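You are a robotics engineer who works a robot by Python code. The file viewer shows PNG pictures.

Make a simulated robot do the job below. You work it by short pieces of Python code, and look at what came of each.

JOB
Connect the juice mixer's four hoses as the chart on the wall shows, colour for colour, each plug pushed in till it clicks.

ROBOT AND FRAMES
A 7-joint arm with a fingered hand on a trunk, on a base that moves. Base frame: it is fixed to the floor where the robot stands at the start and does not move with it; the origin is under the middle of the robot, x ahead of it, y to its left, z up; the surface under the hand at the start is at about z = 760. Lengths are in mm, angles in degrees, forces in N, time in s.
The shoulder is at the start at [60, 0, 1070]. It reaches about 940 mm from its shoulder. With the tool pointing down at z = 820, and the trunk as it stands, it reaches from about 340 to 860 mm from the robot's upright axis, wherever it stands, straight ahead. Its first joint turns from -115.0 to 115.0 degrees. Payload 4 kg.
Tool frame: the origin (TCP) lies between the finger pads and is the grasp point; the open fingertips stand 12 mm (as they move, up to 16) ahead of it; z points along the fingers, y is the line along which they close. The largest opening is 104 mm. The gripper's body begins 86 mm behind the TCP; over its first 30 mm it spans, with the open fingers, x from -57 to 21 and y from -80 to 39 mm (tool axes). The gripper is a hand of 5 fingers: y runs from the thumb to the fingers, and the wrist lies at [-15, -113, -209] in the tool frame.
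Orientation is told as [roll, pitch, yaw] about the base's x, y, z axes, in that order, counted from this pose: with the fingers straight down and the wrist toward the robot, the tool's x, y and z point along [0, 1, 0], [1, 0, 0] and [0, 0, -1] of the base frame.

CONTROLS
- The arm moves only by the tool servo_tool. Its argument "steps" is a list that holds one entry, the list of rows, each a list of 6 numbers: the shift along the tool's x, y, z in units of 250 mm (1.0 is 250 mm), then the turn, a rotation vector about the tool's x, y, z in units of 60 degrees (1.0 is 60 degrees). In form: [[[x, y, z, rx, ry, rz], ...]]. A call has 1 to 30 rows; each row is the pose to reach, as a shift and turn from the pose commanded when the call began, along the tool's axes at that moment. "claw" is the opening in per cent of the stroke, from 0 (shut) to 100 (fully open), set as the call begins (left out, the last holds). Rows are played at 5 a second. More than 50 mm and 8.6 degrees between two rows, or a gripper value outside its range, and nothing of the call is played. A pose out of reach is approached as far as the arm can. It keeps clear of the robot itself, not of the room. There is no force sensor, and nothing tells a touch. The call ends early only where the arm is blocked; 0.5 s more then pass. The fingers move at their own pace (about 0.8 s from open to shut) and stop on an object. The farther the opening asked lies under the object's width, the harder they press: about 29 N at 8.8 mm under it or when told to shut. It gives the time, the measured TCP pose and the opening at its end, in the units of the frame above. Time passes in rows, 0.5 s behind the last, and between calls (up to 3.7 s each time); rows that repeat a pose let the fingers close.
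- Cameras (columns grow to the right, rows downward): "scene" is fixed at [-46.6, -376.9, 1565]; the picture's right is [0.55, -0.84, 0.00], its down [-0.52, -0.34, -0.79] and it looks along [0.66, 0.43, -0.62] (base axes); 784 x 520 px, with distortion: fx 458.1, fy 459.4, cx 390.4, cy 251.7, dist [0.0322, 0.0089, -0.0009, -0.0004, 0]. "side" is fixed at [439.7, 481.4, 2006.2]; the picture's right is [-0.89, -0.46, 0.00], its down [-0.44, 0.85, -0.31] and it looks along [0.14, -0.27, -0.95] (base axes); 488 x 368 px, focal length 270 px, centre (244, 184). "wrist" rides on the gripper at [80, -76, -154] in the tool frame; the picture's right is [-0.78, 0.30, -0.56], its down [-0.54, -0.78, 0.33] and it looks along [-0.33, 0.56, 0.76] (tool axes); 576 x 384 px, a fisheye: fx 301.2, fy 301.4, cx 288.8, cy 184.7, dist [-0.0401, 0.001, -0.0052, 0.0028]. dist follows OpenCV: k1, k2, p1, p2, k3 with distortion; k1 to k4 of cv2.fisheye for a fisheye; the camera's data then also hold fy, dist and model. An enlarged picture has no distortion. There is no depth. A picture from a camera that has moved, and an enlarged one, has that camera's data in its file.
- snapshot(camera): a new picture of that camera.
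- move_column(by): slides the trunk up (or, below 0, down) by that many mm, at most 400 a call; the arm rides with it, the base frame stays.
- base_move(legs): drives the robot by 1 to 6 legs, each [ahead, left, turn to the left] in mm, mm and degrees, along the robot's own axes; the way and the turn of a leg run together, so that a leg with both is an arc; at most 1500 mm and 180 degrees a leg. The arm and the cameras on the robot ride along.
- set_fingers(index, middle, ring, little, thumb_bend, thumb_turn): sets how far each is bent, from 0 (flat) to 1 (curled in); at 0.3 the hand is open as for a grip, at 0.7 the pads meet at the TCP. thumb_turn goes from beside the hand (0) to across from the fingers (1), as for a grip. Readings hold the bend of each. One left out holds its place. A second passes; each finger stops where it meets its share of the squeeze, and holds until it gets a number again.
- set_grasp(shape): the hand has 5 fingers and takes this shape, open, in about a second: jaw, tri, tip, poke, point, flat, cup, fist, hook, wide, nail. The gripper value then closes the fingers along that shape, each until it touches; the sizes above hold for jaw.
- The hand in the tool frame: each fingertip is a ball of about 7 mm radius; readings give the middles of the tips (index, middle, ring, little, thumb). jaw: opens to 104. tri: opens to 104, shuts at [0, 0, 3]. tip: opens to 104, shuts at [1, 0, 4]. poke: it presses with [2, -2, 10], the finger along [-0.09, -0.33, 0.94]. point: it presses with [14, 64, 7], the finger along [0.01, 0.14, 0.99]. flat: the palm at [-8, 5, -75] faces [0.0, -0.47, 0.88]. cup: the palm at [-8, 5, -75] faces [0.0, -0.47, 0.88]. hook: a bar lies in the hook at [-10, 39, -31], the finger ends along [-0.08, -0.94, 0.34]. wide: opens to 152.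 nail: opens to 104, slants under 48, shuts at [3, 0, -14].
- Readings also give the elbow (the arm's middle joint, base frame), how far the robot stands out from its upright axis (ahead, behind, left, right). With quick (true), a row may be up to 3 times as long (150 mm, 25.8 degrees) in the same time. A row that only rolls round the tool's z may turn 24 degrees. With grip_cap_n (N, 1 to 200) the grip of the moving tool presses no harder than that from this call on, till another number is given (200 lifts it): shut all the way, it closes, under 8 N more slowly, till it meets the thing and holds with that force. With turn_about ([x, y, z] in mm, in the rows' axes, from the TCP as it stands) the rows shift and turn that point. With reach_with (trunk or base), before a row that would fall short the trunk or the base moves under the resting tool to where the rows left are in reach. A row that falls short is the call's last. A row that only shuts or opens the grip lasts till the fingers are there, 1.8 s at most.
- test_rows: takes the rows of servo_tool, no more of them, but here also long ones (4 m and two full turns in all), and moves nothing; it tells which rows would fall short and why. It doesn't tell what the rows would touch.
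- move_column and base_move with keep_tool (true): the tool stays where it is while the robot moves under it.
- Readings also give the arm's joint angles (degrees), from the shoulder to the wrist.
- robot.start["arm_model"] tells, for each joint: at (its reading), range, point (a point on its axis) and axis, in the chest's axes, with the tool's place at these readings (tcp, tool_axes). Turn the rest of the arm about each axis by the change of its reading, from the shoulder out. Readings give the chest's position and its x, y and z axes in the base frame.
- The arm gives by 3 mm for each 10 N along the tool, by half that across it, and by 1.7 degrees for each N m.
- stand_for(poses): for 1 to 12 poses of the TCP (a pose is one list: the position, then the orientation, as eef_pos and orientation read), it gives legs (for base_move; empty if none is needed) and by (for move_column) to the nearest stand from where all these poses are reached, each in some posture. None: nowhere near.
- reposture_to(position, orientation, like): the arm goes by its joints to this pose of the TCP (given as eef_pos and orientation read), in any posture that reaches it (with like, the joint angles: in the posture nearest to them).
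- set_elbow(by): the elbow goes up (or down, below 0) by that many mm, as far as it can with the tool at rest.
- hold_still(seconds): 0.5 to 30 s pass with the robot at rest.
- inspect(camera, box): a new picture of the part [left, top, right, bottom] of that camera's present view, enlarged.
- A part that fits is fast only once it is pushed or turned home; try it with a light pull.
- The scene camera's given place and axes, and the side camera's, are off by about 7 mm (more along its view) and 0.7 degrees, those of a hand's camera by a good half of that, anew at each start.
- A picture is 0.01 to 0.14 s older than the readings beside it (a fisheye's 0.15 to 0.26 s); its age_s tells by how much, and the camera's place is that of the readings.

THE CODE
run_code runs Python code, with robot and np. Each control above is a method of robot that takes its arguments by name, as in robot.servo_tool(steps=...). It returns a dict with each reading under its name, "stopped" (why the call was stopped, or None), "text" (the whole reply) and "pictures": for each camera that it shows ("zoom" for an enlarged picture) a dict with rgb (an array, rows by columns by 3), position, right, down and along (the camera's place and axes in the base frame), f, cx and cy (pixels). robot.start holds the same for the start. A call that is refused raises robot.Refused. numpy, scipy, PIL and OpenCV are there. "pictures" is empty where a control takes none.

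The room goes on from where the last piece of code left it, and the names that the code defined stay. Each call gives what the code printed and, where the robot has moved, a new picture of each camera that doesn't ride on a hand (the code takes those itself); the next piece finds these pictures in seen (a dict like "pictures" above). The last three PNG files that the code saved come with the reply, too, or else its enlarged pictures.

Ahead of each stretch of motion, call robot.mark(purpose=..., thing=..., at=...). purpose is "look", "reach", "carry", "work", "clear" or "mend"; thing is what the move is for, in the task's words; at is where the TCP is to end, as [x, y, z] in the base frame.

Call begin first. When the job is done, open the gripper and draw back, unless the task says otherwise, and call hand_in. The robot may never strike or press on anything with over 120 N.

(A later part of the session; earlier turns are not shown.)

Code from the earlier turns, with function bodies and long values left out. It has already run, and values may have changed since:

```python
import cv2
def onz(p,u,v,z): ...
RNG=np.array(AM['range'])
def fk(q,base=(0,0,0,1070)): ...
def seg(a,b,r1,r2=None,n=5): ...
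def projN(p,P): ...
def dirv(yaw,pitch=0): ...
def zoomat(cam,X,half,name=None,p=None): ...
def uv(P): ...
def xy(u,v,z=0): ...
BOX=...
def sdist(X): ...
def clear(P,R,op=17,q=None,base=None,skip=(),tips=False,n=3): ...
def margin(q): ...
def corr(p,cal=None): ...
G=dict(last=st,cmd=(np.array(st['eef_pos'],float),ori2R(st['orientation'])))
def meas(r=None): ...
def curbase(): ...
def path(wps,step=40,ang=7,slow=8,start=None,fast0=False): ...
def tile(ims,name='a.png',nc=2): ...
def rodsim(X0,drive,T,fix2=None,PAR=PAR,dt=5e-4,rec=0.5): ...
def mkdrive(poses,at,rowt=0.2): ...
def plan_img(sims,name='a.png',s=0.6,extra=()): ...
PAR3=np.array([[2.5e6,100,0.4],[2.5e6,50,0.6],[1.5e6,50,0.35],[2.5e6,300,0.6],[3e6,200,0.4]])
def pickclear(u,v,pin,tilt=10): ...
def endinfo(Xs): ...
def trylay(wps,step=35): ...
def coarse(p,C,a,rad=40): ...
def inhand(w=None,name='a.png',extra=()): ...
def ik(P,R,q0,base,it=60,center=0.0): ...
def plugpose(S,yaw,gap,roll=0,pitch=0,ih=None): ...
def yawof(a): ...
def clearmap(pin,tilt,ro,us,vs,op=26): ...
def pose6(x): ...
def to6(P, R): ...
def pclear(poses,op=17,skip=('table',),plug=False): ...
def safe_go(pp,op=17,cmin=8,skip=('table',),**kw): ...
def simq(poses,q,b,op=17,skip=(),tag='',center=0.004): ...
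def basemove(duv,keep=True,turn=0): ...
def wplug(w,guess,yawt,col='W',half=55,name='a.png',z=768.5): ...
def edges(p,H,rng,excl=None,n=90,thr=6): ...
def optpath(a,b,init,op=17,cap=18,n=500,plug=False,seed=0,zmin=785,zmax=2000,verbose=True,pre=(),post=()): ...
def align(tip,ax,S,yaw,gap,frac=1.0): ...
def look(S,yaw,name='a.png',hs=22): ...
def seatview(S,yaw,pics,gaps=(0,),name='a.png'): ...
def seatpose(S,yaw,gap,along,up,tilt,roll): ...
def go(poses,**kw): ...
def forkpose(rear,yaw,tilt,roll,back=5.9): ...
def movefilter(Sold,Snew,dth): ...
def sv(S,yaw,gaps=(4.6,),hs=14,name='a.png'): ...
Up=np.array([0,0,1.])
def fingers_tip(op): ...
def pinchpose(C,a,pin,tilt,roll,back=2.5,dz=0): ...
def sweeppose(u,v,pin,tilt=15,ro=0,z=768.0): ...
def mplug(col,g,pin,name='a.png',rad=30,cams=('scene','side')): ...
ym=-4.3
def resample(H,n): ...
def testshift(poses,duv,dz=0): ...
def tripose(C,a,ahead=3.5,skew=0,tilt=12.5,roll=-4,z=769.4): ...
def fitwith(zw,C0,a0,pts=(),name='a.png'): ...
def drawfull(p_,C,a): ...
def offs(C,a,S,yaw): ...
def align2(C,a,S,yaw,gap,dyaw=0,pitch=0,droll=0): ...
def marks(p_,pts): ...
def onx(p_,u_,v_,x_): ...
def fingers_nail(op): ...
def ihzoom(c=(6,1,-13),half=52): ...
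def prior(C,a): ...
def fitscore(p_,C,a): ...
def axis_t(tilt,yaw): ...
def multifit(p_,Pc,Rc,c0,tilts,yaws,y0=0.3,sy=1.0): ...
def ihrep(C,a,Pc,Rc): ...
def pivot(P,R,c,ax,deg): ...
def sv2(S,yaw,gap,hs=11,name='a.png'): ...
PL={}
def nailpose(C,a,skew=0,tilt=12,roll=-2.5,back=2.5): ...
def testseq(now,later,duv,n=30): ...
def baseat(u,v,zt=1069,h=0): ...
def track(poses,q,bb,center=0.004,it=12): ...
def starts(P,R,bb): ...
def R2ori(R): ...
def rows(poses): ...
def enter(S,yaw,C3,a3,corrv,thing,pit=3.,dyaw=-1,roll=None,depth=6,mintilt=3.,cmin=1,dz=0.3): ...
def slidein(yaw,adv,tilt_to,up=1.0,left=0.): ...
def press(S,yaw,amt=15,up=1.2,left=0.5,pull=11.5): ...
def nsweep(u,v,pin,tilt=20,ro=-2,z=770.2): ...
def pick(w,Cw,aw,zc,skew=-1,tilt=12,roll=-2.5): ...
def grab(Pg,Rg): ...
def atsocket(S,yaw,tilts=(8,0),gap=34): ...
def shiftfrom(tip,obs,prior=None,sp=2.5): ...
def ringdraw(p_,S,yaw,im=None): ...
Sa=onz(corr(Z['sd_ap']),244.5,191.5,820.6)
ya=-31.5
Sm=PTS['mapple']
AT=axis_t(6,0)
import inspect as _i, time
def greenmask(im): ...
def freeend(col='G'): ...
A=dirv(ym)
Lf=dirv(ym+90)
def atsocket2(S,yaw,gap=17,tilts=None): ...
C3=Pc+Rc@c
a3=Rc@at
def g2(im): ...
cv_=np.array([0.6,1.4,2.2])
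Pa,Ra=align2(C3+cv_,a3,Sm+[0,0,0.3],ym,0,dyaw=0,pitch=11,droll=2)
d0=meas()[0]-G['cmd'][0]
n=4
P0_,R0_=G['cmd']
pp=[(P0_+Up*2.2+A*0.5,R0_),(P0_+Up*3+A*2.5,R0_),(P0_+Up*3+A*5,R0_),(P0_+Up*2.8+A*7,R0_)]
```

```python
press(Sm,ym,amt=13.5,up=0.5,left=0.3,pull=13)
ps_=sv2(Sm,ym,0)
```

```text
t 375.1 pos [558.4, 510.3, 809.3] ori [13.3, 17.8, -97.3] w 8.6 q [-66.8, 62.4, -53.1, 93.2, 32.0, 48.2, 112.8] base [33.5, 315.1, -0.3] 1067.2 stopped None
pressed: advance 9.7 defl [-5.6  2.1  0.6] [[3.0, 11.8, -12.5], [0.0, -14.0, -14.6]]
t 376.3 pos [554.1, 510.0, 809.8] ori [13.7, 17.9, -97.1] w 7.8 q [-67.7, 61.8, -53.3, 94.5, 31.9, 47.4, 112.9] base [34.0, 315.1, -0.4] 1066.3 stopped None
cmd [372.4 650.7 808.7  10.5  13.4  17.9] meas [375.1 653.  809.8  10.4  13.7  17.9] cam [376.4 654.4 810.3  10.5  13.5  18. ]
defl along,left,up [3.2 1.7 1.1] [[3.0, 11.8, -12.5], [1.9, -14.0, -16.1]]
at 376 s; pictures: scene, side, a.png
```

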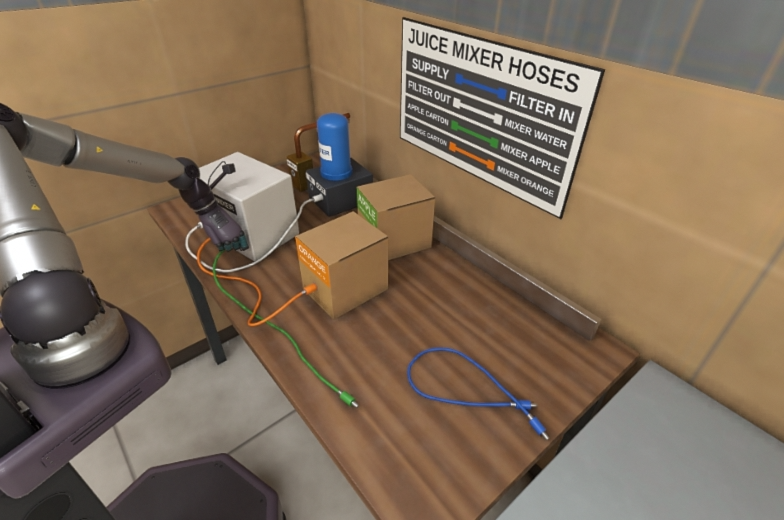

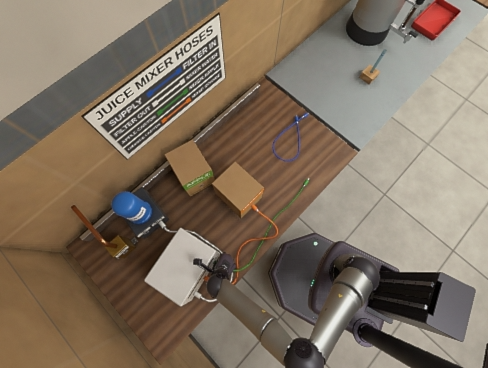

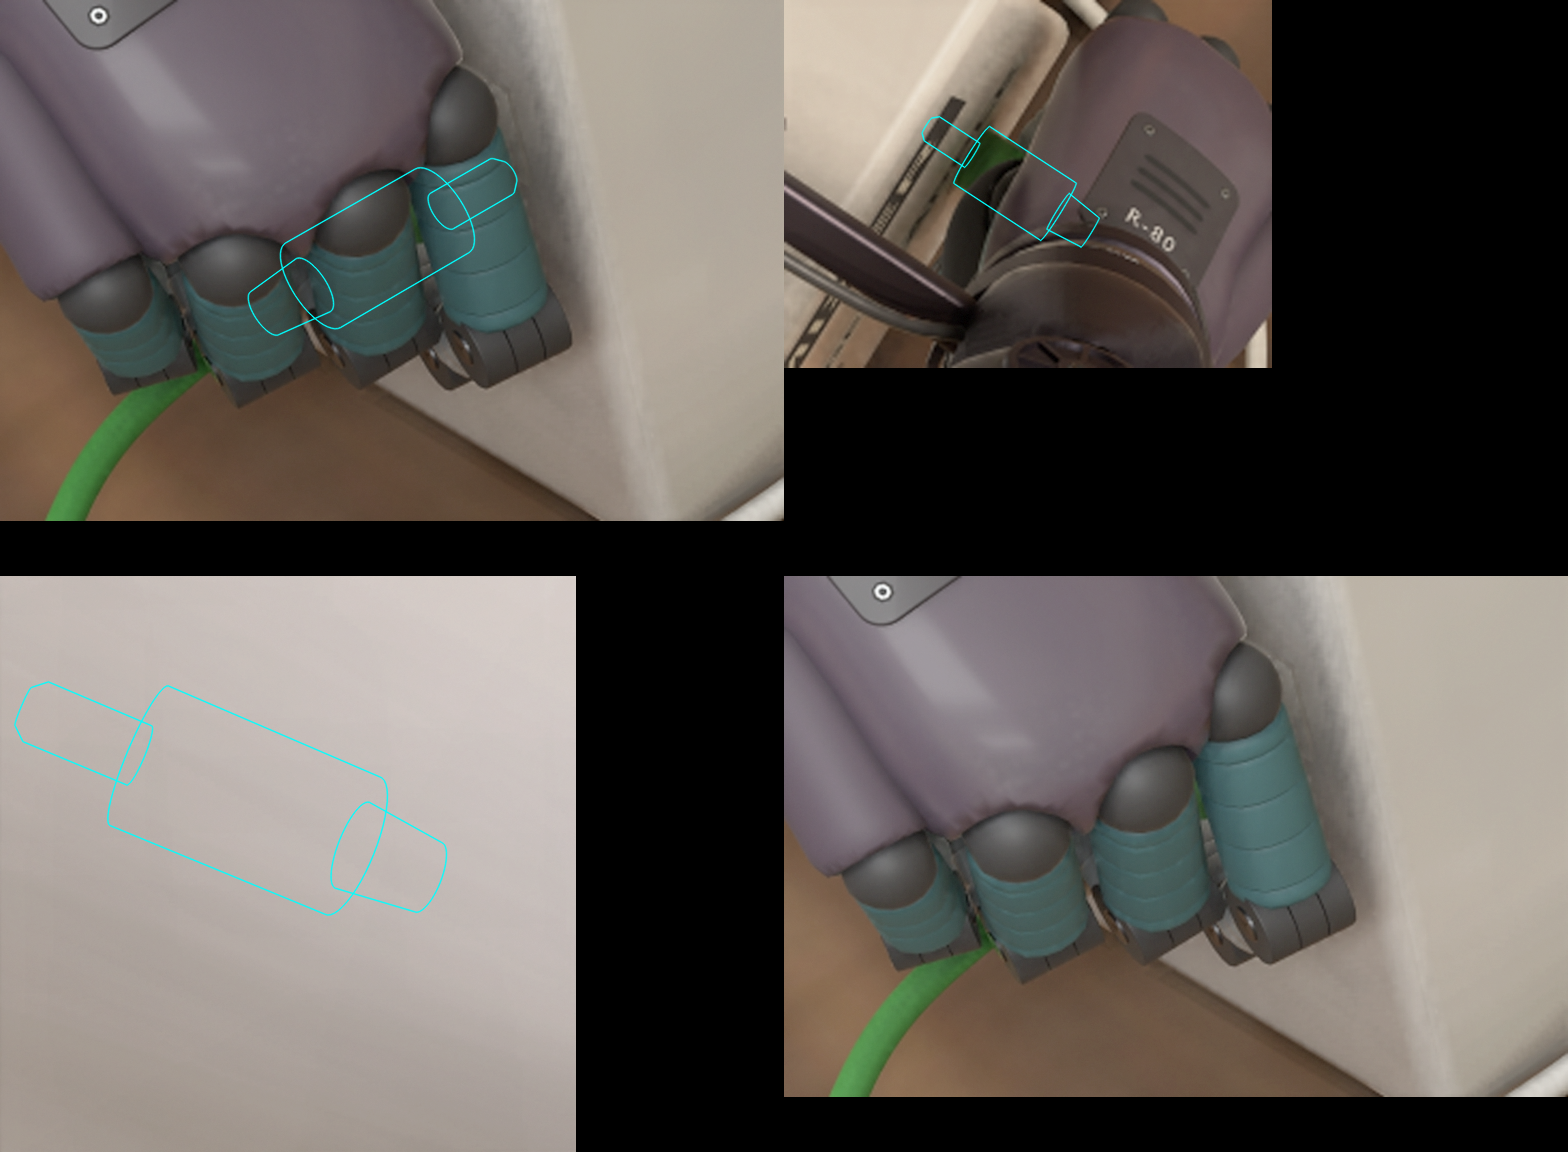

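```python
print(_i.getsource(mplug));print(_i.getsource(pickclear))
s_=corr(robot.snapshot(camera='scene')['pictures']['scene']);g=onz(s_,349,397,768.5);print(uv(g))
r_g=mplug('G',g,258,('scene','side'));print(r_g)
Aa=dirv(ya)
G['ih']=(np.array([5.5,0,-11.]),axis_t(5,0))
for ro in (-40,-33,-27,-20,-10,0):
    row=[]
    for gap,tilt in ((34,8),(17,8),(-6,8),(-14,14)):
        P_,R_=plugpose(Sa,ya,gap,roll=ro,pitch=tilt-5 if gap>-10 else 0,ih=(np.array([5.5,0,-11.]),axis_t(5 if gap>-10 else tilt,0)))
        row.append(clear(P_,R_,12 if gap>-10 else 28,tips=True,n=2))
    print(ro,row)
```

```text
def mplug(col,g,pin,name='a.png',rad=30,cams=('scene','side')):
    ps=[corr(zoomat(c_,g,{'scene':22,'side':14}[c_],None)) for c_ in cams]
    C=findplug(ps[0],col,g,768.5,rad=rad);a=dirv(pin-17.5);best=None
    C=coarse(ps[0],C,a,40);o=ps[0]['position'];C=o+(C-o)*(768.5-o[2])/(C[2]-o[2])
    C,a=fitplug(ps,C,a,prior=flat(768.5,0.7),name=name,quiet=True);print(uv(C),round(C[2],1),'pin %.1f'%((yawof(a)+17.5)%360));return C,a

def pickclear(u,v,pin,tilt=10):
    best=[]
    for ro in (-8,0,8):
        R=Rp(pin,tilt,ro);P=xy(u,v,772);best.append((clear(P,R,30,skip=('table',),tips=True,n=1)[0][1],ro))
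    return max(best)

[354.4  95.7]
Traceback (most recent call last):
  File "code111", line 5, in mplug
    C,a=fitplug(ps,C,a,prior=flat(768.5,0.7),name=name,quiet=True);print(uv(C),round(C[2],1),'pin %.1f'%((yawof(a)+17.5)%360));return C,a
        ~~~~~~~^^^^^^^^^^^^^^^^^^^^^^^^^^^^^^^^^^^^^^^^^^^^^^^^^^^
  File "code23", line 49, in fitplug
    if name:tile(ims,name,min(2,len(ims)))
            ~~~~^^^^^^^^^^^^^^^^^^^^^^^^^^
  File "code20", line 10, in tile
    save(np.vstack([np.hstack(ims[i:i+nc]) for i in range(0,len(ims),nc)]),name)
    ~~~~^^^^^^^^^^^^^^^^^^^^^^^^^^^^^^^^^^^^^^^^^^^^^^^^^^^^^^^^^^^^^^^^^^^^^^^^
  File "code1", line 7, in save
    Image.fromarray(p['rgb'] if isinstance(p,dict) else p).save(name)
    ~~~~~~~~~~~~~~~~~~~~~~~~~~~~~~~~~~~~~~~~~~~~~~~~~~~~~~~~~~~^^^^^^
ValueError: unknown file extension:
at 376 s; pictures: 968_zoom.png, 970_zoom.png
```

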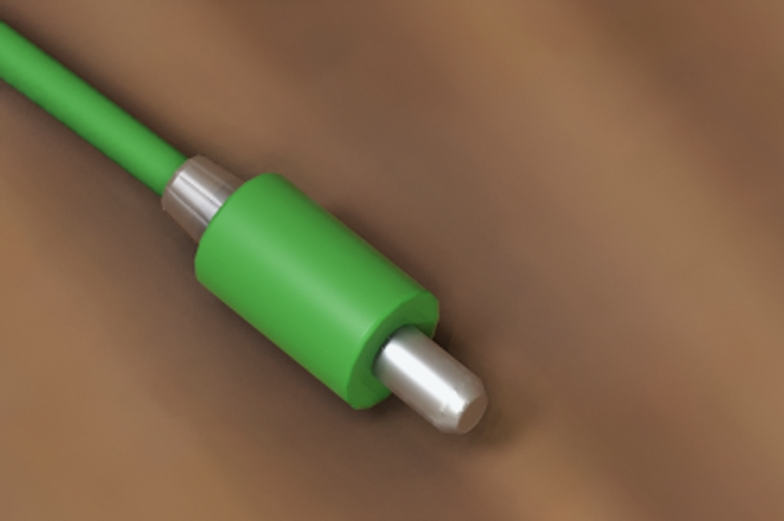

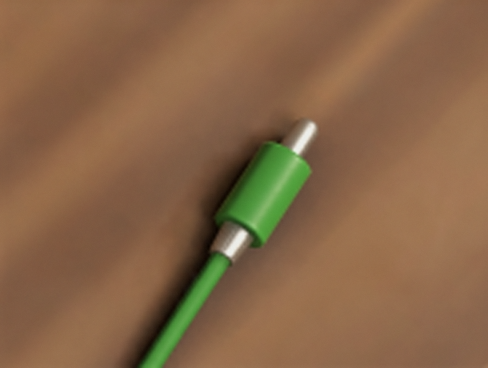

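```python
PL['G2']=mplug('G',g,270)
Aa=dirv(ya)
G['ih']=(np.array([5.5,0,-11.]),axis_t(5,0))
for ro in (-45,-40,-33,-27,-20,-10,0):
    row=[]
    for gap,tilt in ((34,8),(17,8),(-6,8),(-14,14)):
        P_,R_=plugpose(Sa,ya,gap,roll=ro,pitch=tilt-5 if gap>-10 else 0,ih=(np.array([5.5,0,-11.]),axis_t(5 if gap>-10 else tilt,0)))
        row.append(clear(P_,R_,12 if gap>-10 else 28,tips=True,n=2))
    print(ro,row)
```

```text
[349.3  94.7] 768.6 pin 272.8
-45 [[('mixer', 15), ('filter', 18)], [('filter', 2), ('orange', 21)], [('filter', -19), ('apple', 13)], [('filter', -10), ('apple', 10)]]
-40 [[('mixer', 14), ('orange', 21)], [('filter', 10), ('orange', 18)], [('filter', -6), ('apple', 13)], [('filter', -1), ('apple', 10)]]
-33 [[('mixer', 13), ('orange', 18)], [('orange', 14), ('filter', 28)], [('apple', 14), ('filter', 17)], [('apple', 10), ('filter', 19)]]
-27 [[('mixer', 11), ('orange', 14)], [('orange', 10), ('mixer', 28)], [('apple', 14), ('orange', 18)], [('apple', 10), ('orange', 20)]]
-20 [[('mixer', 9), ('orange', 9)], [('orange', 5), ('mixer', 25)], [('apple', 14), ('orange', 15)], [('apple', 10), ('orange', 17)]]
-10 [[('orange', 4), ('mixer', 14)], [('orange', 0), ('mixer', 29)], [('orange', 11), ('apple', 14)], [('apple', 10), ('orange', 12)]]
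0 [[('orange', -1), ('apple', 31)], [('orange', -5), ('apple', 31)], [('orange', 6), ('apple', 14)], [('orange', 6), ('apple', 10)]]
at 376 s; pictures: a.png
```

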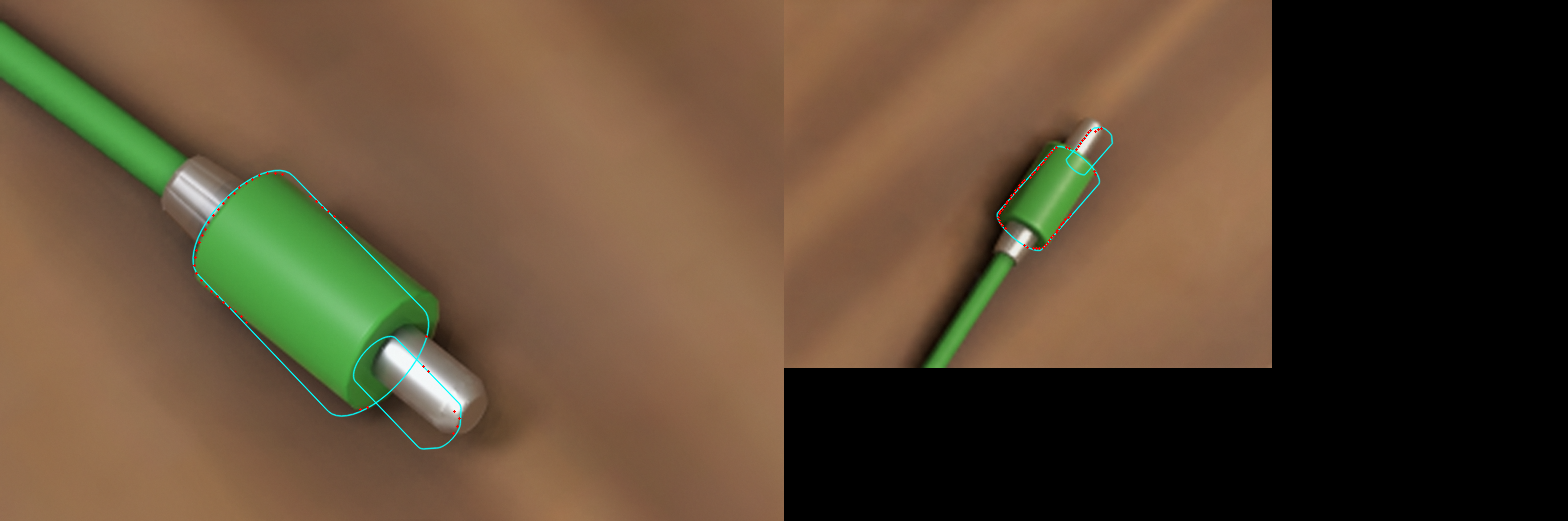

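```python
PL['G2']=mplug('G',PL['G2'][0],281)
px=[(338,393),(320,377),(305,360),(298,346),(288,333),(268,324),(250,312),(232,297)]
Pts=[PL['G2'][0]]+[onz(s_,*p_,765) for p_ in px]+[onz(s_,214,275,775),Sm-A*70-Up*12,Sm-A*38,Sm-A*13]
Pts=np.array(Pts);print(np.array([uv(p_) for p_ in Pts]).round())
dl=np.r_[0,np.cumsum(np.linalg.norm(np.diff(Pts,axis=0),axis=1))];print(dl[-1])
N=int(round(dl[-1]/25))+1;X0g=np.array([np.interp(np.linspace(0,dl[-1],N),dl,Pts[:,i]) for i in range(3)]).T
Pg,Rg=nailpose(*PL['G2']);xg=to6(Pg,Rg);print(xg)
q0=np.array(G['last']['joint angles']);b0=curbase()
for bu,bv in [(60,450),(60,520),(100,450),(100,520),(40,560),(120,400)]:
    b1=baseat(bu,bv);duv=np.array([bu,bv])-uv(b0)
    mid=np.array([425,520,1080,-20,30,-5.]);mid0=mid.copy();mid0[:2]-=duv
    x0=to6(*G['cmd'])
    p1=path([pose6(x) for x in (x0+[-10,-2,28,0,0,0],[335,590,900,0,14,10],[335,300,900,-45,13,0],xg+[0,0,32,0,0,0],xg)])
    p2=path([pose6(x) for x in (xg+[0,0,14,0,0,0],[345,130,850,-70,18,-2],[325,250,990,-42,27,-3],mid0)],start=(Pg,Rg))
    Pe,Re=plugpose(Sa,ya,30,roll=-29,pitch=3);xe=to6(Pe,Re);Pi,Ri=plugpose(Sa,ya,-14,roll=-29,ih=(np.array([5.5,0,-11.]),axis_t(14,0)))
    p3=path([pose6(x) for x in ([540,525,1000,-15,20,-15],[615,510,900,-14,12,-26],xe,to6(Pi,Ri))],start=pose6(mid))
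    print(bu,bv);q1,*_=simq(p1,q0,b0,op=28,skip=('table',));q2,*_=simq(p2,q1,b0,op=12,skip=('table',));q3,*_=simq(p3,q2,b1,op=12,skip=('table',));print('   ',clear(*p3[-1],12,q3,b1,n=4),'elbow',uv(fk(q3,b1)[2][3]),fk(q3,b1)[2][3][2])
print(xe)
```

```text
[350.3  94.6] 768.5 pin 280.7
[[350.  95.]
 [344. 119.]
 [336. 175.]
 [335. 234.]
 [343. 277.]
 [344. 325.]
 [322. 379.]
 [307. 442.]
 [295. 518.]
 [291. 614.]
 [324. 637.]
 [355. 644.]
 [379. 650.]]
640.9736546732797
[350.9  96.4 755.8 -79.3  12.   -2.5]
60 450
 20 rows; end q [ -4.  82. -62.  88.  36.  71. 129.] err 0 margin 32 jump 8 ('mixer', 17, 0)
 14 rows; end q [ -92.   61. -107.  117.    8.   73.  114.] err 0 margin 20 jump 9 ('orange', 51, 0)
 13 rows; end q [-36.  93. -70.  67.  14.  72. 118.] err 0 margin 25 jump 8 ('mixer', -44, 10)
    [('mixer', -39), ('apple', 10), ('orange', 21), ('filter', 32)] elbow [325.4 747. ] 1048.511873819576
60 520
 20 rows; end q [ -4.  82. -62.  88.  36.  71. 129.] err 0 margin 32 jump 8 ('mixer', 17, 0)
 13 rows; end q [ -88.   57. -112.  123.    6.   62.  108.] err 0 margin 24 jump 9 ('orange', 51, 0)
 13 rows; end q [-31.  92. -68.  73.  11.  63. 116.] err 0 margin 28 jump 8 ('mixer', -37, 12)
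    [('mixer', -37), ('apple', 10), ('orange', 21), ('filter', 32)] elbow [346.5 800.4] 1056.0663674235707
100 450
 20 rows; end q [ -4.  82. -62.  88.  36.  71. 129.] err 0 margin 32 jump 8 ('mixer', 17, 0)
 14 rows; end q [ -99.   64. -113.  121.    9.   76.  112.] err 0 margin 13 jump 10 ('orange', 51, 0)
 13 rows; end q [-42.  93. -70.  77.  16.  68. 117.] err 0 margin 17 jump 8 ('mixer', -41, 10)
    [('mixer', -39), ('apple', 10), ('orange', 21), ('filter', 32)] elbow [331.7 769.3] 1048.432263653161
100 520
 20 rows; end q [ -4.  82. -62.  88.  36.  71. 129.] err 0 margin 32 jump 8 ('mixer', 17, 0)
 13 rows; end q [ -97.   60. -118.  128.    5.   65.  107.] err 0 margin 15 jump 10 ('orange', 51, 0)
 13 rows; end q [-37.  91. -68.  83.  12.  58. 116.] err 0 margin 20 jump 8 ('mixer', -35, 12)
    [('mixer', -35), ('apple', 10), ('orange', 21), ('filter', 32)] elbow [359.4 822. ] 1061.3809906135396
40 560
 20 rows; end q [ -4.  82. -62.  88.  36.  71. 129.] err 0 margin 32 jump 8 ('mixer', 17, 0)
 13 rows; end q [ -81.   54. -111.  123.    5.   56.  105.] err 0 margin 29 jump 9 ('orange', 51, 0)
 13 rows; end q [-25.  92. -68.  70.   9.  60. 115.] err 0 margin 31 jump 8 ('mixer', -37, 12)
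    [('mixer', -37), ('apple', 10), ('orange', 21), ('filter', 32)] elbow [353.  814.7] 1055.3467087379686
120 400
 20 rows; end q [ -4.  82. -62.  88.  36.  71. 129.] err 0 margin 32 jump 8 ('mixer', 17, 0)
 15 rows; end q [-102.   71. -113.  117.   14.   85.  112.] err 0 margin 10 jump 10 ('orange', 52, 0)
 13 rows; end q [-49.  97. -75.  76.  23.  75. 115.] err 0 margin 14 jump 7 ('mixer', -47, 10)
    [('mixer', -46), ('apple', 10), ('orange', 21), ('filter', 32)] elbow [316.1 735.3] 1028.4677680524342
[616.9 473.5 809.1 -14.    8.  -29. ]
at 376 s; pictures: a.png
```

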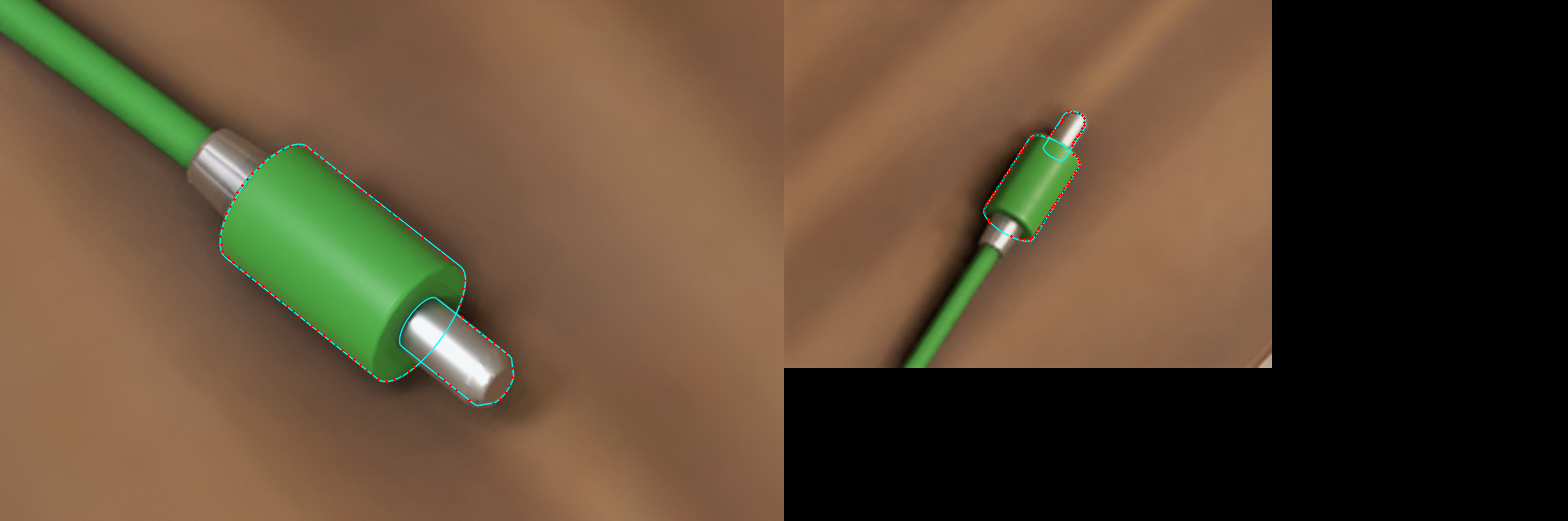

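```python
def armclear(P,R,q,b,skip=('table',)):
    pts=fk(q,b)[2];A_=np.array(seg(pts[3],pts[5],58,42,10)+seg(pts[1],pts[3],62,60,6))
    o={k:round(float((d-A_[:,3]).min())) for k,d in sdist(A_[:,:3]).items() if k not in skip};return min(o.items(),key=lambda kv:kv[1])
p1=path([pose6(x) for x in (x0+[-10,-2,28,0,0,0],[335,590,900,0,14,10],[335,300,900,-45,13,0],xg+[0,0,32,0,0,0],xg)])
Q1,*_=track(p1,q0,b0);res=[]
for dz in (150,250,330):
  for bu,bv in [(60,330),(130,330),(60,450),(130,450),(130,560)]:
    for ro in (-22,-29):
        b1=baseat(bu,bv,1068+dz);duv=np.array([bu,bv])-uv(b0)
        mid=np.array([425,520,1120,-20,30,-5.]);mid0=mid.copy();mid0[:2]-=duv;mid0[2]-=dz
        p2=path([pose6(x) for x in (xg+[0,0,14,0,0,0],mid0)],start=(Pg,Rg))
        Pe,Re=plugpose(Sa,ya,30,roll=ro,pitch=3);xe=to6(Pe,Re);Pi,Ri=plugpose(Sa,ya,-14,roll=ro,ih=(np.array([5.5,0,-11.]),axis_t(14,0)))
        p3=path([pose6(x) for x in ([540,525,1000,-15,20,-15],[615,510,900,-14,12,ro+3],xe,to6(Pi,Ri))],start=pose6(mid))
        Q2,e2,m2,_,_=track(p2,Q1[-1],b0);Q3,e3,m3,_,_=track(p3,Q2[-1],b1)
        cl=min([armclear(*p_,q_,b1) for p_,q_ in zip(p3,Q3)],key=lambda kv:kv[1])
        print(dz,bu,bv,ro,'err %.0f %.0f margin %.0f %.0f'%(e2,e3,m2,m3),cl,Q3[-1].round(),'elbow z %.0f'%fk(Q3[-1],b1)[2][3][2])
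```

```text
150 60 330 -22 err 0 0 margin 21 25 ('mixer', -17) [-31. 107. -67.  37.  23.  86. 135.] elbow z 1114
150 60 330 -29 err 0 0 margin 21 20 ('mixer', -37) [-27. 111. -68.  25.  19.  95. 137.] elbow z 1094
150 130 330 -22 err 0 0 margin 8 12 ('mixer', -14) [-46. 105. -64.  59.  27.  78. 132.] elbow z 1126
150 130 330 -29 err 0 0 margin 8 12 ('mixer', -34) [-44. 109. -65.  52.  23.  85. 134.] elbow z 1108
150 60 450 -22 err 0 0 margin 23 28 ('mixer', -14) [-30. 106. -65.  56.  22.  68. 127.] elbow z 1123
150 60 450 -29 err 0 0 margin 23 28 ('mixer', -34) [-29. 109. -67.  50.  19.  75. 129.] elbow z 1103
150 130 450 -22 err 0 0 margin 9 13 ('mixer', -12) [-42. 106. -63.  74.  29.  61. 124.] elbow z 1124
150 130 450 -29 err 0 0 margin 9 13 ('mixer', -32) [-42. 109. -65.  69.  25.  67. 127.] elbow z 1103
150 130 560 -22 err 0 0 margin 7 9 ('mixer', -6) [-33. 105. -61.  81.  25.  46. 120.] elbow z 1128
150 130 560 -29 err 0 0 margin 7 9 ('mixer', -21) [-34. 110. -63.  76.  22.  53. 124.] elbow z 1101
250 60 330 -22 err 0 8 margin 24 0 ('mixer', -11) [-14. 121. -67.   2.  20.  96. 147.] elbow z 1140
250 60 330 -29 err 0 20 margin 24 0 ('mixer', -22) [-15. 122. -68.   2.  17. 100. 146.] elbow z 1133
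250 130 330 -22 err 0 0 margin 13 17 ('mixer', -9) [-37. 116. -61.  39.  25.  81. 143.] elbow z 1166
250 130 330 -29 err 0 0 margin 13 17 ('mixer', -25) [-32. 120. -63.  26.  21.  91. 146.] elbow z 1145
250 60 450 -22 err 0 0 margin 26 30 ('mixer', -10) [-21. 118. -66.  35.  22.  73. 137.] elbow z 1157
250 60 450 -29 err 0 0 margin 26 20 ('mixer', -27) [-16. 121. -69.  22.  17.  84. 140.] elbow z 1138
250 130 450 -22 err 0 0 margin 15 20 ('mixer', -6) [-36. 116. -60.  58.  27.  63. 135.] elbow z 1165
250 130 450 -29 err 0 0 margin 15 20 ('mixer', -22) [-35. 119. -63.  50.  23.  71. 138.] elbow z 1147
250 130 560 -22 err 0 0 margin 6 9 ('mixer', -2) [-29. 118. -61.  65.  29.  50. 128.] elbow z 1155
250 130 560 -29 err 0 0 margin 6 9 ('mixer', -19) [-29. 122. -64.  59.  25.  58. 132.] elbow z 1134
330 60 330 -22 err 0 27 margin 26 0 ('mixer', -6) [-16. 126. -64.   2.  23.  93. 150.] elbow z 1193
330 60 330 -29 err 0 30 margin 26 0 ('mixer', 6) [-19. 124. -65.   2.  20.  99. 149.] elbow z 1201
330 130 330 -22 err 0 6 margin 17 0 ('mixer', -5) [-18. 129. -66.   2.  21.  93. 155.] elbow z 1179
330 130 330 -29 err 0 21 margin 17 0 ('mixer', -15) [-19. 130. -65.   2.  19.  97. 154.] elbow z 1175
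330 60 450 -22 err 0 11 margin 29 0 ('mixer', -8) [ -3. 128. -71.   2.  18.  84. 148.] elbow z 1181
330 60 450 -29 err 0 16 margin 29 0 ('mixer', -21) [ -6. 130. -71.   2.  16.  90. 147.] elbow z 1173
330 130 450 -22 err 0 0 margin 21 25 ('mixer', -5) [-27. 126. -63.  37.  26.  69. 144.] elbow z 1192
330 130 450 -29 err 0 0 margin 21 21 ('mixer', -16) [-21. 130. -67.  23.  21.  81. 148.] elbow z 1175
330 130 560 -22 err 0 0 margin 10 14 ('mixer', -2) [-23. 128. -66.  47.  30.  56. 137.] elbow z 1182
330 130 560 -29 err 0 0 margin 10 14 ('mixer', -16) [-19. 131. -70.  38.  25.  66. 141.] elbow z 1167
at 376 s; pictures: none, as the robot has not moved
```

```python
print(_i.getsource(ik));print(RNG)
def swivel(P,R,b,q,n=14,d=8):
    out=[]
    for sg in (1,-1):
        q_=q.copy()
        for i in range(n):
            qs=q_.copy();qs[2]+=sg*d*1.6
            q_,e=ik(P,R,qs,b,it=25,center=0.0)
            if e>1 or margin(q_).min()<3:break
            out.append(q_)
    out.append(q);return sorted(out,key=lambda x:x[2])
for dz,bu,bv in [(0,130,450),(0,130,330),(150,130,450),(150,130,330),(150,130,560),(250,130,450)]:
    b1=baseat(bu,bv,1068+dz)
    for ro in (-22,-28):
        Pe,Re=plugpose(Sa,ya,22,roll=ro,pitch=3)
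        q_,e=ik(Pe,Re,[-42,100,-63,74,29,61,124],b1,it=60,center=0.004)
        L=[(armclear(Pe,Re,x,b1),x.round(),round(fk(x,b1)[2][3][2]),round(margin(x).min())) for x in swivel(Pe,Re,b1,q_)]
        print(dz,bu,bv,ro)
        for l in L[::3]:print('    ',l)
```

```text
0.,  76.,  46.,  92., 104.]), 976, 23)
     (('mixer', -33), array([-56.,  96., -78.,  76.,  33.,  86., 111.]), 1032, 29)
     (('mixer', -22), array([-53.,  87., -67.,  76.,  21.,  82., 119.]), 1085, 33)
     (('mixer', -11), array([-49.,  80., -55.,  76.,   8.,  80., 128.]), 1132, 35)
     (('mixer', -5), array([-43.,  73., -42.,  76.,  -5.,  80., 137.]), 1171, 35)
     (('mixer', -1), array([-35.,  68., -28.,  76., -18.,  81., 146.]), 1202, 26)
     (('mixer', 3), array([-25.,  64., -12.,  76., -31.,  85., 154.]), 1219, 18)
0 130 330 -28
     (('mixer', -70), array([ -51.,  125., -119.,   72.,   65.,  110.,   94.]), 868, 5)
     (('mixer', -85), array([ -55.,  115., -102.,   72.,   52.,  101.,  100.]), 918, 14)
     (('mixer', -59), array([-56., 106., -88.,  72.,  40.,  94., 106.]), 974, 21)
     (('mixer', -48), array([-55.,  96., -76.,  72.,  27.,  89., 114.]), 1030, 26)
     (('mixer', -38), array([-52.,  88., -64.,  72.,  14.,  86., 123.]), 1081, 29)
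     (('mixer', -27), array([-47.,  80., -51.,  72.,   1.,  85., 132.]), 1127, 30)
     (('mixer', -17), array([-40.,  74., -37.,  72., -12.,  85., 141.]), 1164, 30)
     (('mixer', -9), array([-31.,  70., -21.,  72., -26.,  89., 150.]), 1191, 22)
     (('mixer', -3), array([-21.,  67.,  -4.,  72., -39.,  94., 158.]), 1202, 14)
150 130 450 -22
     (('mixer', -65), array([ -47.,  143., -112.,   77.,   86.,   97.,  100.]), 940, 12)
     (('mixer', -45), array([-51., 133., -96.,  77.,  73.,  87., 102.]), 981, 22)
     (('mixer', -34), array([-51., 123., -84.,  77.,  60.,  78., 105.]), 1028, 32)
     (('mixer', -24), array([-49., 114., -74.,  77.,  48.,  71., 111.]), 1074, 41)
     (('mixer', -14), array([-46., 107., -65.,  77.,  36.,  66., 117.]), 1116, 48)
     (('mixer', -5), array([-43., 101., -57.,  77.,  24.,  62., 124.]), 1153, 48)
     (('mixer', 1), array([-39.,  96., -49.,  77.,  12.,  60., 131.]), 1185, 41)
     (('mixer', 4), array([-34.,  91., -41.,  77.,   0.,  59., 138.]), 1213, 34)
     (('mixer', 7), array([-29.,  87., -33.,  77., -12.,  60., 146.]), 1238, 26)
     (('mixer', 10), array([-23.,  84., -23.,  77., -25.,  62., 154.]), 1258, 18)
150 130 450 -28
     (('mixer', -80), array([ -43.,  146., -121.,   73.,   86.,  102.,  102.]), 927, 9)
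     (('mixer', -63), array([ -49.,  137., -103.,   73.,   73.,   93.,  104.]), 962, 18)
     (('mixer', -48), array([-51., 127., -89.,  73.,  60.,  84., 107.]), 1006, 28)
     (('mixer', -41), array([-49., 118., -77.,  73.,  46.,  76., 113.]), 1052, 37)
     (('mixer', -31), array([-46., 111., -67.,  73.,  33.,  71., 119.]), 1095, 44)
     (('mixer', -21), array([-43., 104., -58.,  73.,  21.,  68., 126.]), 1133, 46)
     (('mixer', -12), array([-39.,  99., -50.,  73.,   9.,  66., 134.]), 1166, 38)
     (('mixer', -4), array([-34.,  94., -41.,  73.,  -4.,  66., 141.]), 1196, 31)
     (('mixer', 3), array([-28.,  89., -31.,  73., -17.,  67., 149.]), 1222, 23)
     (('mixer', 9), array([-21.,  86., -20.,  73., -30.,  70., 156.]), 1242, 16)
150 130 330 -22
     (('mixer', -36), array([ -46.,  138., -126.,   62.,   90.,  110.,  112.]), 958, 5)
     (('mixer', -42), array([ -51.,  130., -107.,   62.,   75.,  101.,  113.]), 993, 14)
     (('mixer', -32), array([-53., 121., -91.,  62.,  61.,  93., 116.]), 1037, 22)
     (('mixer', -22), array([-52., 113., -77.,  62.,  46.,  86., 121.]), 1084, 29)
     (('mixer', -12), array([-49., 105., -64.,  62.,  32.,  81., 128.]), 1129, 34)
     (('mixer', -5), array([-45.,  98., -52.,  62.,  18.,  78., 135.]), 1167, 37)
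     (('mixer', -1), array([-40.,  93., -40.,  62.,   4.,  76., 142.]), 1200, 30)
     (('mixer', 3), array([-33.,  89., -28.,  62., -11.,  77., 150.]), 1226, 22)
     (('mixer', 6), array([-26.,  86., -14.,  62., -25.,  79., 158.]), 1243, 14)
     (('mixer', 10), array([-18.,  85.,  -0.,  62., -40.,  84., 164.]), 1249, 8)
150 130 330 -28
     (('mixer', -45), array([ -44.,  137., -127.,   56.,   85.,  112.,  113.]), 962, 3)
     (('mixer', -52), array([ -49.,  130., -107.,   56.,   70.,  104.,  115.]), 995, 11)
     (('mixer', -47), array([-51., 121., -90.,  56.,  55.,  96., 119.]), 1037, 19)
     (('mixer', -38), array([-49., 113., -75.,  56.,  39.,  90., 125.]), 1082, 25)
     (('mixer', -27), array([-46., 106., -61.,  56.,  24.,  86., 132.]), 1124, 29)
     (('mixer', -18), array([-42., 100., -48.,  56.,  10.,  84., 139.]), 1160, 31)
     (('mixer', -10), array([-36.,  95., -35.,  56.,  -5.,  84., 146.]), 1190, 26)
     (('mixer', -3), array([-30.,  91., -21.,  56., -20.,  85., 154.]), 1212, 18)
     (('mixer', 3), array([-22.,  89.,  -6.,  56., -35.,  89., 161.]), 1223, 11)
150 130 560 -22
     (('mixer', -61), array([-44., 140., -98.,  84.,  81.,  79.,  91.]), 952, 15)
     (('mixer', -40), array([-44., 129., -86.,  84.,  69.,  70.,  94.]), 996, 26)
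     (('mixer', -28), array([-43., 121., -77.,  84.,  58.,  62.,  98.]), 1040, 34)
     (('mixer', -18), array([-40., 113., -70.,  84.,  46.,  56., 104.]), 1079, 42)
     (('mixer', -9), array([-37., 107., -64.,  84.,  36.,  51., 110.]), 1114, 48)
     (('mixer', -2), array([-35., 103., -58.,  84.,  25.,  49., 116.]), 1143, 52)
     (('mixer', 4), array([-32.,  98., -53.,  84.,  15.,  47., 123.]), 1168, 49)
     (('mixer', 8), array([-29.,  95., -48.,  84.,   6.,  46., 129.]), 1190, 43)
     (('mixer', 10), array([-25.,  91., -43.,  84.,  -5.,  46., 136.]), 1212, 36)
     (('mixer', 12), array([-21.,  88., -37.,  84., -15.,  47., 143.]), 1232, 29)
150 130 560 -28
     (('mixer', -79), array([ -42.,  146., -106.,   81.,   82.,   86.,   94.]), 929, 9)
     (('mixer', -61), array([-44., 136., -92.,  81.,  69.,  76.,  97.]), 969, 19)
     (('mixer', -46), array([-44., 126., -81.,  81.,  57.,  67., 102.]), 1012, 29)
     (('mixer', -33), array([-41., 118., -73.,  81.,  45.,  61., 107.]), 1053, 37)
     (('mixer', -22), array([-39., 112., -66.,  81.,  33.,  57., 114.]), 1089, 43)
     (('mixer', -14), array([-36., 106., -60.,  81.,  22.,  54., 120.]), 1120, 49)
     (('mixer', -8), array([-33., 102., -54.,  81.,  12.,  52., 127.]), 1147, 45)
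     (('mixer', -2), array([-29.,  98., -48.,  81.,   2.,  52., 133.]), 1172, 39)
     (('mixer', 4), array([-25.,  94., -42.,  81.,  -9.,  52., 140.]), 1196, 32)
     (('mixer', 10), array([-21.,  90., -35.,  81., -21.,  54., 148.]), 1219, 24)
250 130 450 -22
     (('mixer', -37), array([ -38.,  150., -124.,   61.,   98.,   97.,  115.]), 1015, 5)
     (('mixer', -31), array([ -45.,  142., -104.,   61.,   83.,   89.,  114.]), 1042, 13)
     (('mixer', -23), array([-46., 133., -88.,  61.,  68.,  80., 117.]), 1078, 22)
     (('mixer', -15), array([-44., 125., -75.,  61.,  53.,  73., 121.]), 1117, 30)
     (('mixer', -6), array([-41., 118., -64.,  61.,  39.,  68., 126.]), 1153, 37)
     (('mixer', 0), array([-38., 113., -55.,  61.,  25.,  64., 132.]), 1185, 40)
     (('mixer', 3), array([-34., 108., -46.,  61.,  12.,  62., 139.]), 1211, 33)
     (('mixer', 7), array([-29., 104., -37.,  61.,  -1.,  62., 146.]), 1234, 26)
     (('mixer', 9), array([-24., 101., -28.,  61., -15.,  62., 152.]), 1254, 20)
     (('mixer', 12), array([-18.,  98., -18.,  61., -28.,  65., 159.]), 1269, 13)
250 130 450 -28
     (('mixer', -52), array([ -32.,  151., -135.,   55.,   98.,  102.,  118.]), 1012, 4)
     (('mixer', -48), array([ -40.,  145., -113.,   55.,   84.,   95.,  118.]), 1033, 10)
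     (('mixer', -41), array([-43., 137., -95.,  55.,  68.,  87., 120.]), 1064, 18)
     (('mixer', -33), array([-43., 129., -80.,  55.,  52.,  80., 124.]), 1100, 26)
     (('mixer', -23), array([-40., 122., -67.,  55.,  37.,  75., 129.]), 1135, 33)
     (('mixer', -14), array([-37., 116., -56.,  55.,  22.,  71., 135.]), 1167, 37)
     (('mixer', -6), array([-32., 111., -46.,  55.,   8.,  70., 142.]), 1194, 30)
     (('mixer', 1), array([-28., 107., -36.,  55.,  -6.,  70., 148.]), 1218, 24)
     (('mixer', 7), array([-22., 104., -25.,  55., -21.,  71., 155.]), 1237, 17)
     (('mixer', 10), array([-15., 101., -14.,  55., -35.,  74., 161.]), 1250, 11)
at 376 s; pictures: none, as the robot has not moved
```

```python
def armclear(P,R,q,b,skip=('table',)):
    pts=fk(q,b)[2];A_=np.array(seg(pts[3],pts[5],46,36,14)+seg(pts[1],pts[3],60,56,6))
    o={k:round(float((d-A_[:,3]).min())) for k,d in sdist(A_[:,:3]).items() if k not in skip};return min(o.items(),key=lambda kv:kv[1])
def boxdraw(p_,names,im=None):
    im=p_['rgb'].copy() if im is None else im
    for n_ in names:
        c,R_,h=BOX[n_];V={(i,j,k):c+R_@(h*[i,j,k]) for i in (-1,1) for j in (-1,1) for k in (-1,1)}
        for v_ in V.values():v_[2]=max(v_[2],760)
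        for a_ in V:
            for b_ in V:
                if a_<b_ and sum(x!=y for x,y in zip(a_,b_))==1:
                    cv2.polylines(im,[(projN(p_,np.linspace(V[a_],V[b_],8))*16).astype(np.int32)],False,(0,255,255),1,cv2.LINE_AA,4)
    return im
z1=corr(zoomat('side',xy(620,560,880),70,None));z2=corr(zoomat('scene',xy(620,560,880),90,None))
z1b=ringdraw(z1,Sa,ya,boxdraw(z1,['mixer','orange','apple','filter']))
tile([cv2.resize(z1b,None,fx=2,fy=2,interpolation=cv2.INTER_CUBIC),boxdraw(z2,['mixer','orange','apple','filter'])],'a.png')
b1=baseat(130,540,1068+150)
for ro in (-12,-16,-20,-24):
    for tl in (2,5,8,11):
        row=[]
        for gap in (24,14,-6,-14):
            P_,R_=plugpose(Sa,ya,gap,roll=ro,ih=(np.array([5.5,0,-11.]),axis_t(tl,0)))
            q_,e=ik(P_,R_,[-35,103,-60,82,25,49,118],b1,it=20,center=0.0);c=dict(clear(P_,R_,12,tips=True,n=9))
            row.append((c['orange'],c['apple'],min(c['mixer'],armclear(P_,R_,q_,b1)[1])))
        print(ro,tl,row)
```

```text
-12 2 [(2, 31, 37), (2, 26, 42), (14, 6, 53), (15, -2, 56)]
-12 5 [(2, 33, 28), (2, 30, 35), (13, 10, 45), (15, 2, 50)]
-12 8 [(3, 35, 19), (1, 34, 26), (12, 14, 37), (14, 6, 42)]
-12 11 [(3, 37, 11), (1, 37, 17), (11, 17, 29), (14, 9, 33)]
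-16 2 [(4, 36, 30), (5, 26, 35), (15, 6, 46), (17, -2, 46)]
-16 5 [(5, 38, 22), (4, 30, 28), (14, 10, 39), (17, 2, 42)]
-16 8 [(5, 40, 14), (4, 34, 20), (14, 14, 31), (16, 6, 35)]
-16 11 [(5, 42, 5), (3, 37, 12), (13, 17, 22), (16, 9, 27)]
-20 2 [(7, 36, 24), (7, 26, 28), (17, 6, 38), (20, -2, 36)]
-20 5 [(7, 40, 16), (7, 30, 21), (16, 10, 31), (19, 2, 35)]
-20 8 [(7, 44, 7), (6, 34, 13), (15, 14, 23), (18, 6, 27)]
-20 11 [(8, 47, -1), (6, 37, 4), (15, 17, 15), (18, 9, 19)]
-24 2 [(9, 36, 15), (10, 26, 20), (19, 6, 28), (22, -2, 28)]
-24 5 [(10, 40, 7), (9, 30, 12), (18, 10, 21), (21, 2, 25)]
-24 8 [(10, 44, 0), (9, 34, 4), (17, 14, 14), (21, 6, 17)]
-24 11 [(10, 47, -8), (9, 37, -4), (16, 17, 6), (20, 9, 10)]
at 376 s; pictures: a.png
```

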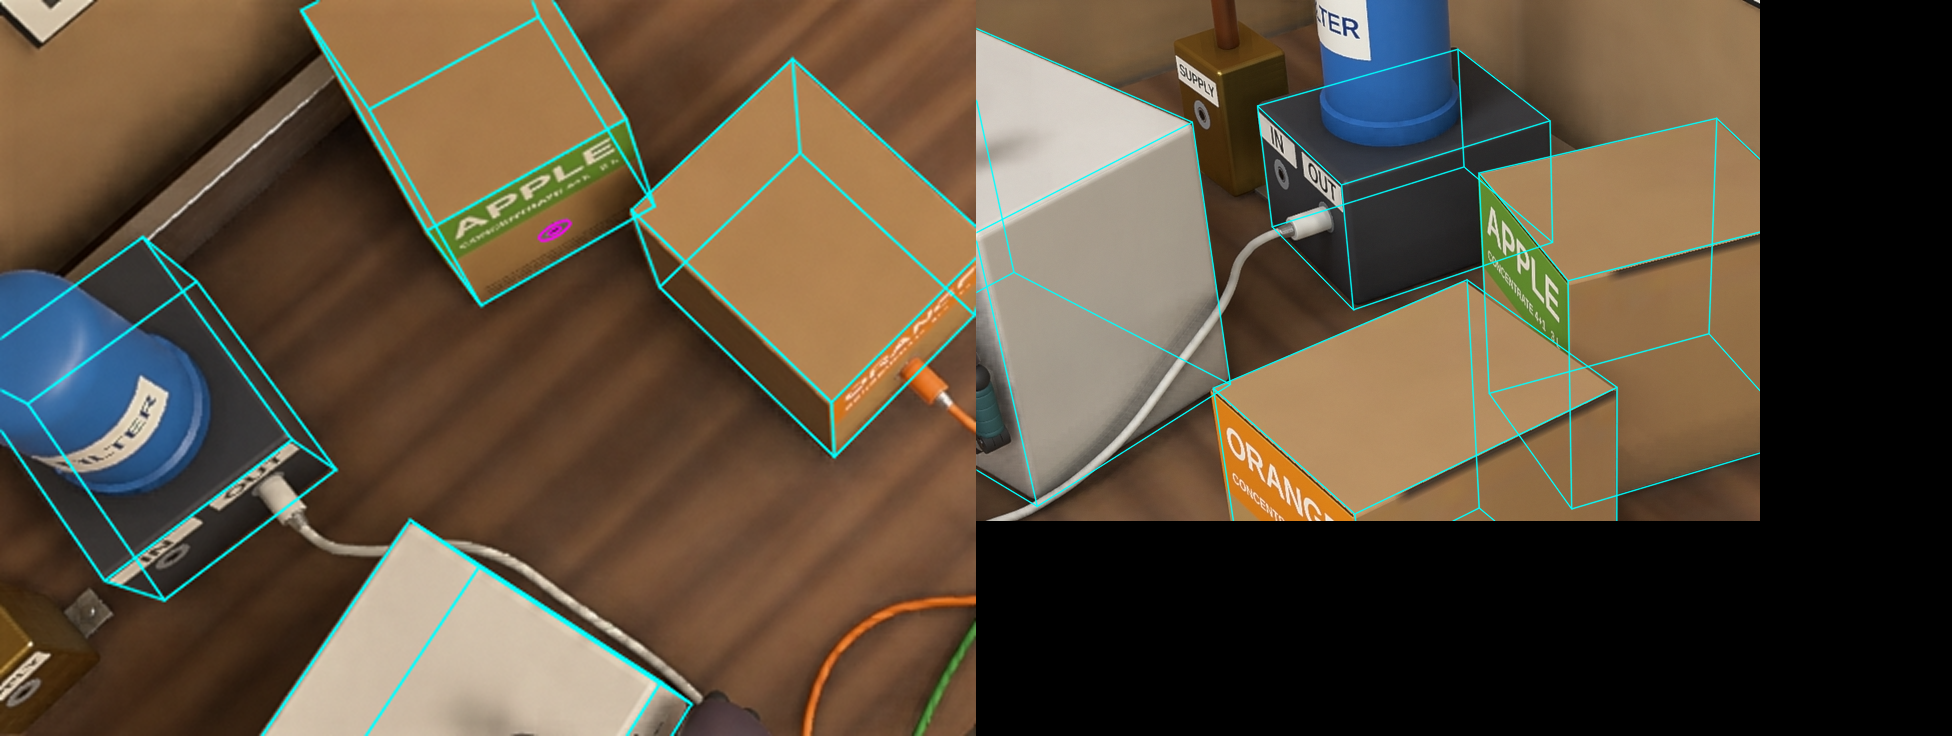

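```python
duv=np.array([130,540])-uv(b0);print(duv);b1=baseat(130,540,1218)
m1=np.array([318,300,905,-35,24,-3.]);m2=m1+[0,0,150,0,0,0];m3=m2+[*duv,0,0,0,0]
p2=path([pose6(x) for x in (xg+[0,0,14,0,0,0],[345,135,820,-72,16,-2],m1)],start=(Pg,Rg))
ihA=(np.array([5.5,0,-11.]),axis_t(4,0))
Pe,Re=plugpose(Sa,ya,22,roll=-19,pitch=2,ih=ihA);Pe=Pe+dirv(ya+90)*7;xe=to6(Pe,Re);print(xe)
p3=path([pose6(x) for x in ([575,520,1000,-20,14,-8],[622,497,900,-15,7,-15],xe)],start=pose6(m3),step=30,ang=6)
Q2,e2,mm2,_,_=track(p2,Q1[-1],b0);Q3,e3,mm3,_,_=track(p3,Q2[-1],b1);print(e2,mm2,Q2[-1].round(),e3,mm3,Q3[-1].round())
print(pclear(p3,12).round());print([armclear(*p_,q_,b1)[1] for p_,q_ in zip(p3,Q3)])
lin=lambda a,b,n:[pose6(a+(b-a)*(0.5-0.5*np.cos(np.pi*t))) for t in np.linspace(0,1,n+1)[1:]]
allp=[(Pg,Rg)]+p2+[p2[-1]]*3+lin(m1,m2,8)+lin(m2,m3,12)+p3
allp=[(P_+R_@np.array([5.5,0,-12]),R_) for P_,R_ in allp]
d_,T_=mkdrive(allp,AT);o=rodsim(X0g,d_,T_+1,fix2=True,PAR=PAR3,rec=0.8)
plan_img([o[:,0],o[-6:,0],o[-6:,-1],o[-1]],'a.png',s=0.55)
```

```text
[192.3 229.3]
[626.5 480.7 808.8 -14.    6.  -19. ]
8.544303893984184e-06 30.071558162669206 [-65.  65. -79. 122.  23.  56. 123.] 7.17267898719309e-06 31.955072501123595 [-34.  98. -56.  83.  23.  50. 117.]
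[121. 114. 107.  96.  77.  56.  39.  24.  19.  16.  14.  13.]
[164, 167, 171, 160, 129, 100, 78, 68, 57, 39, 26, 18]
at 376 s; pictures: a.png
```

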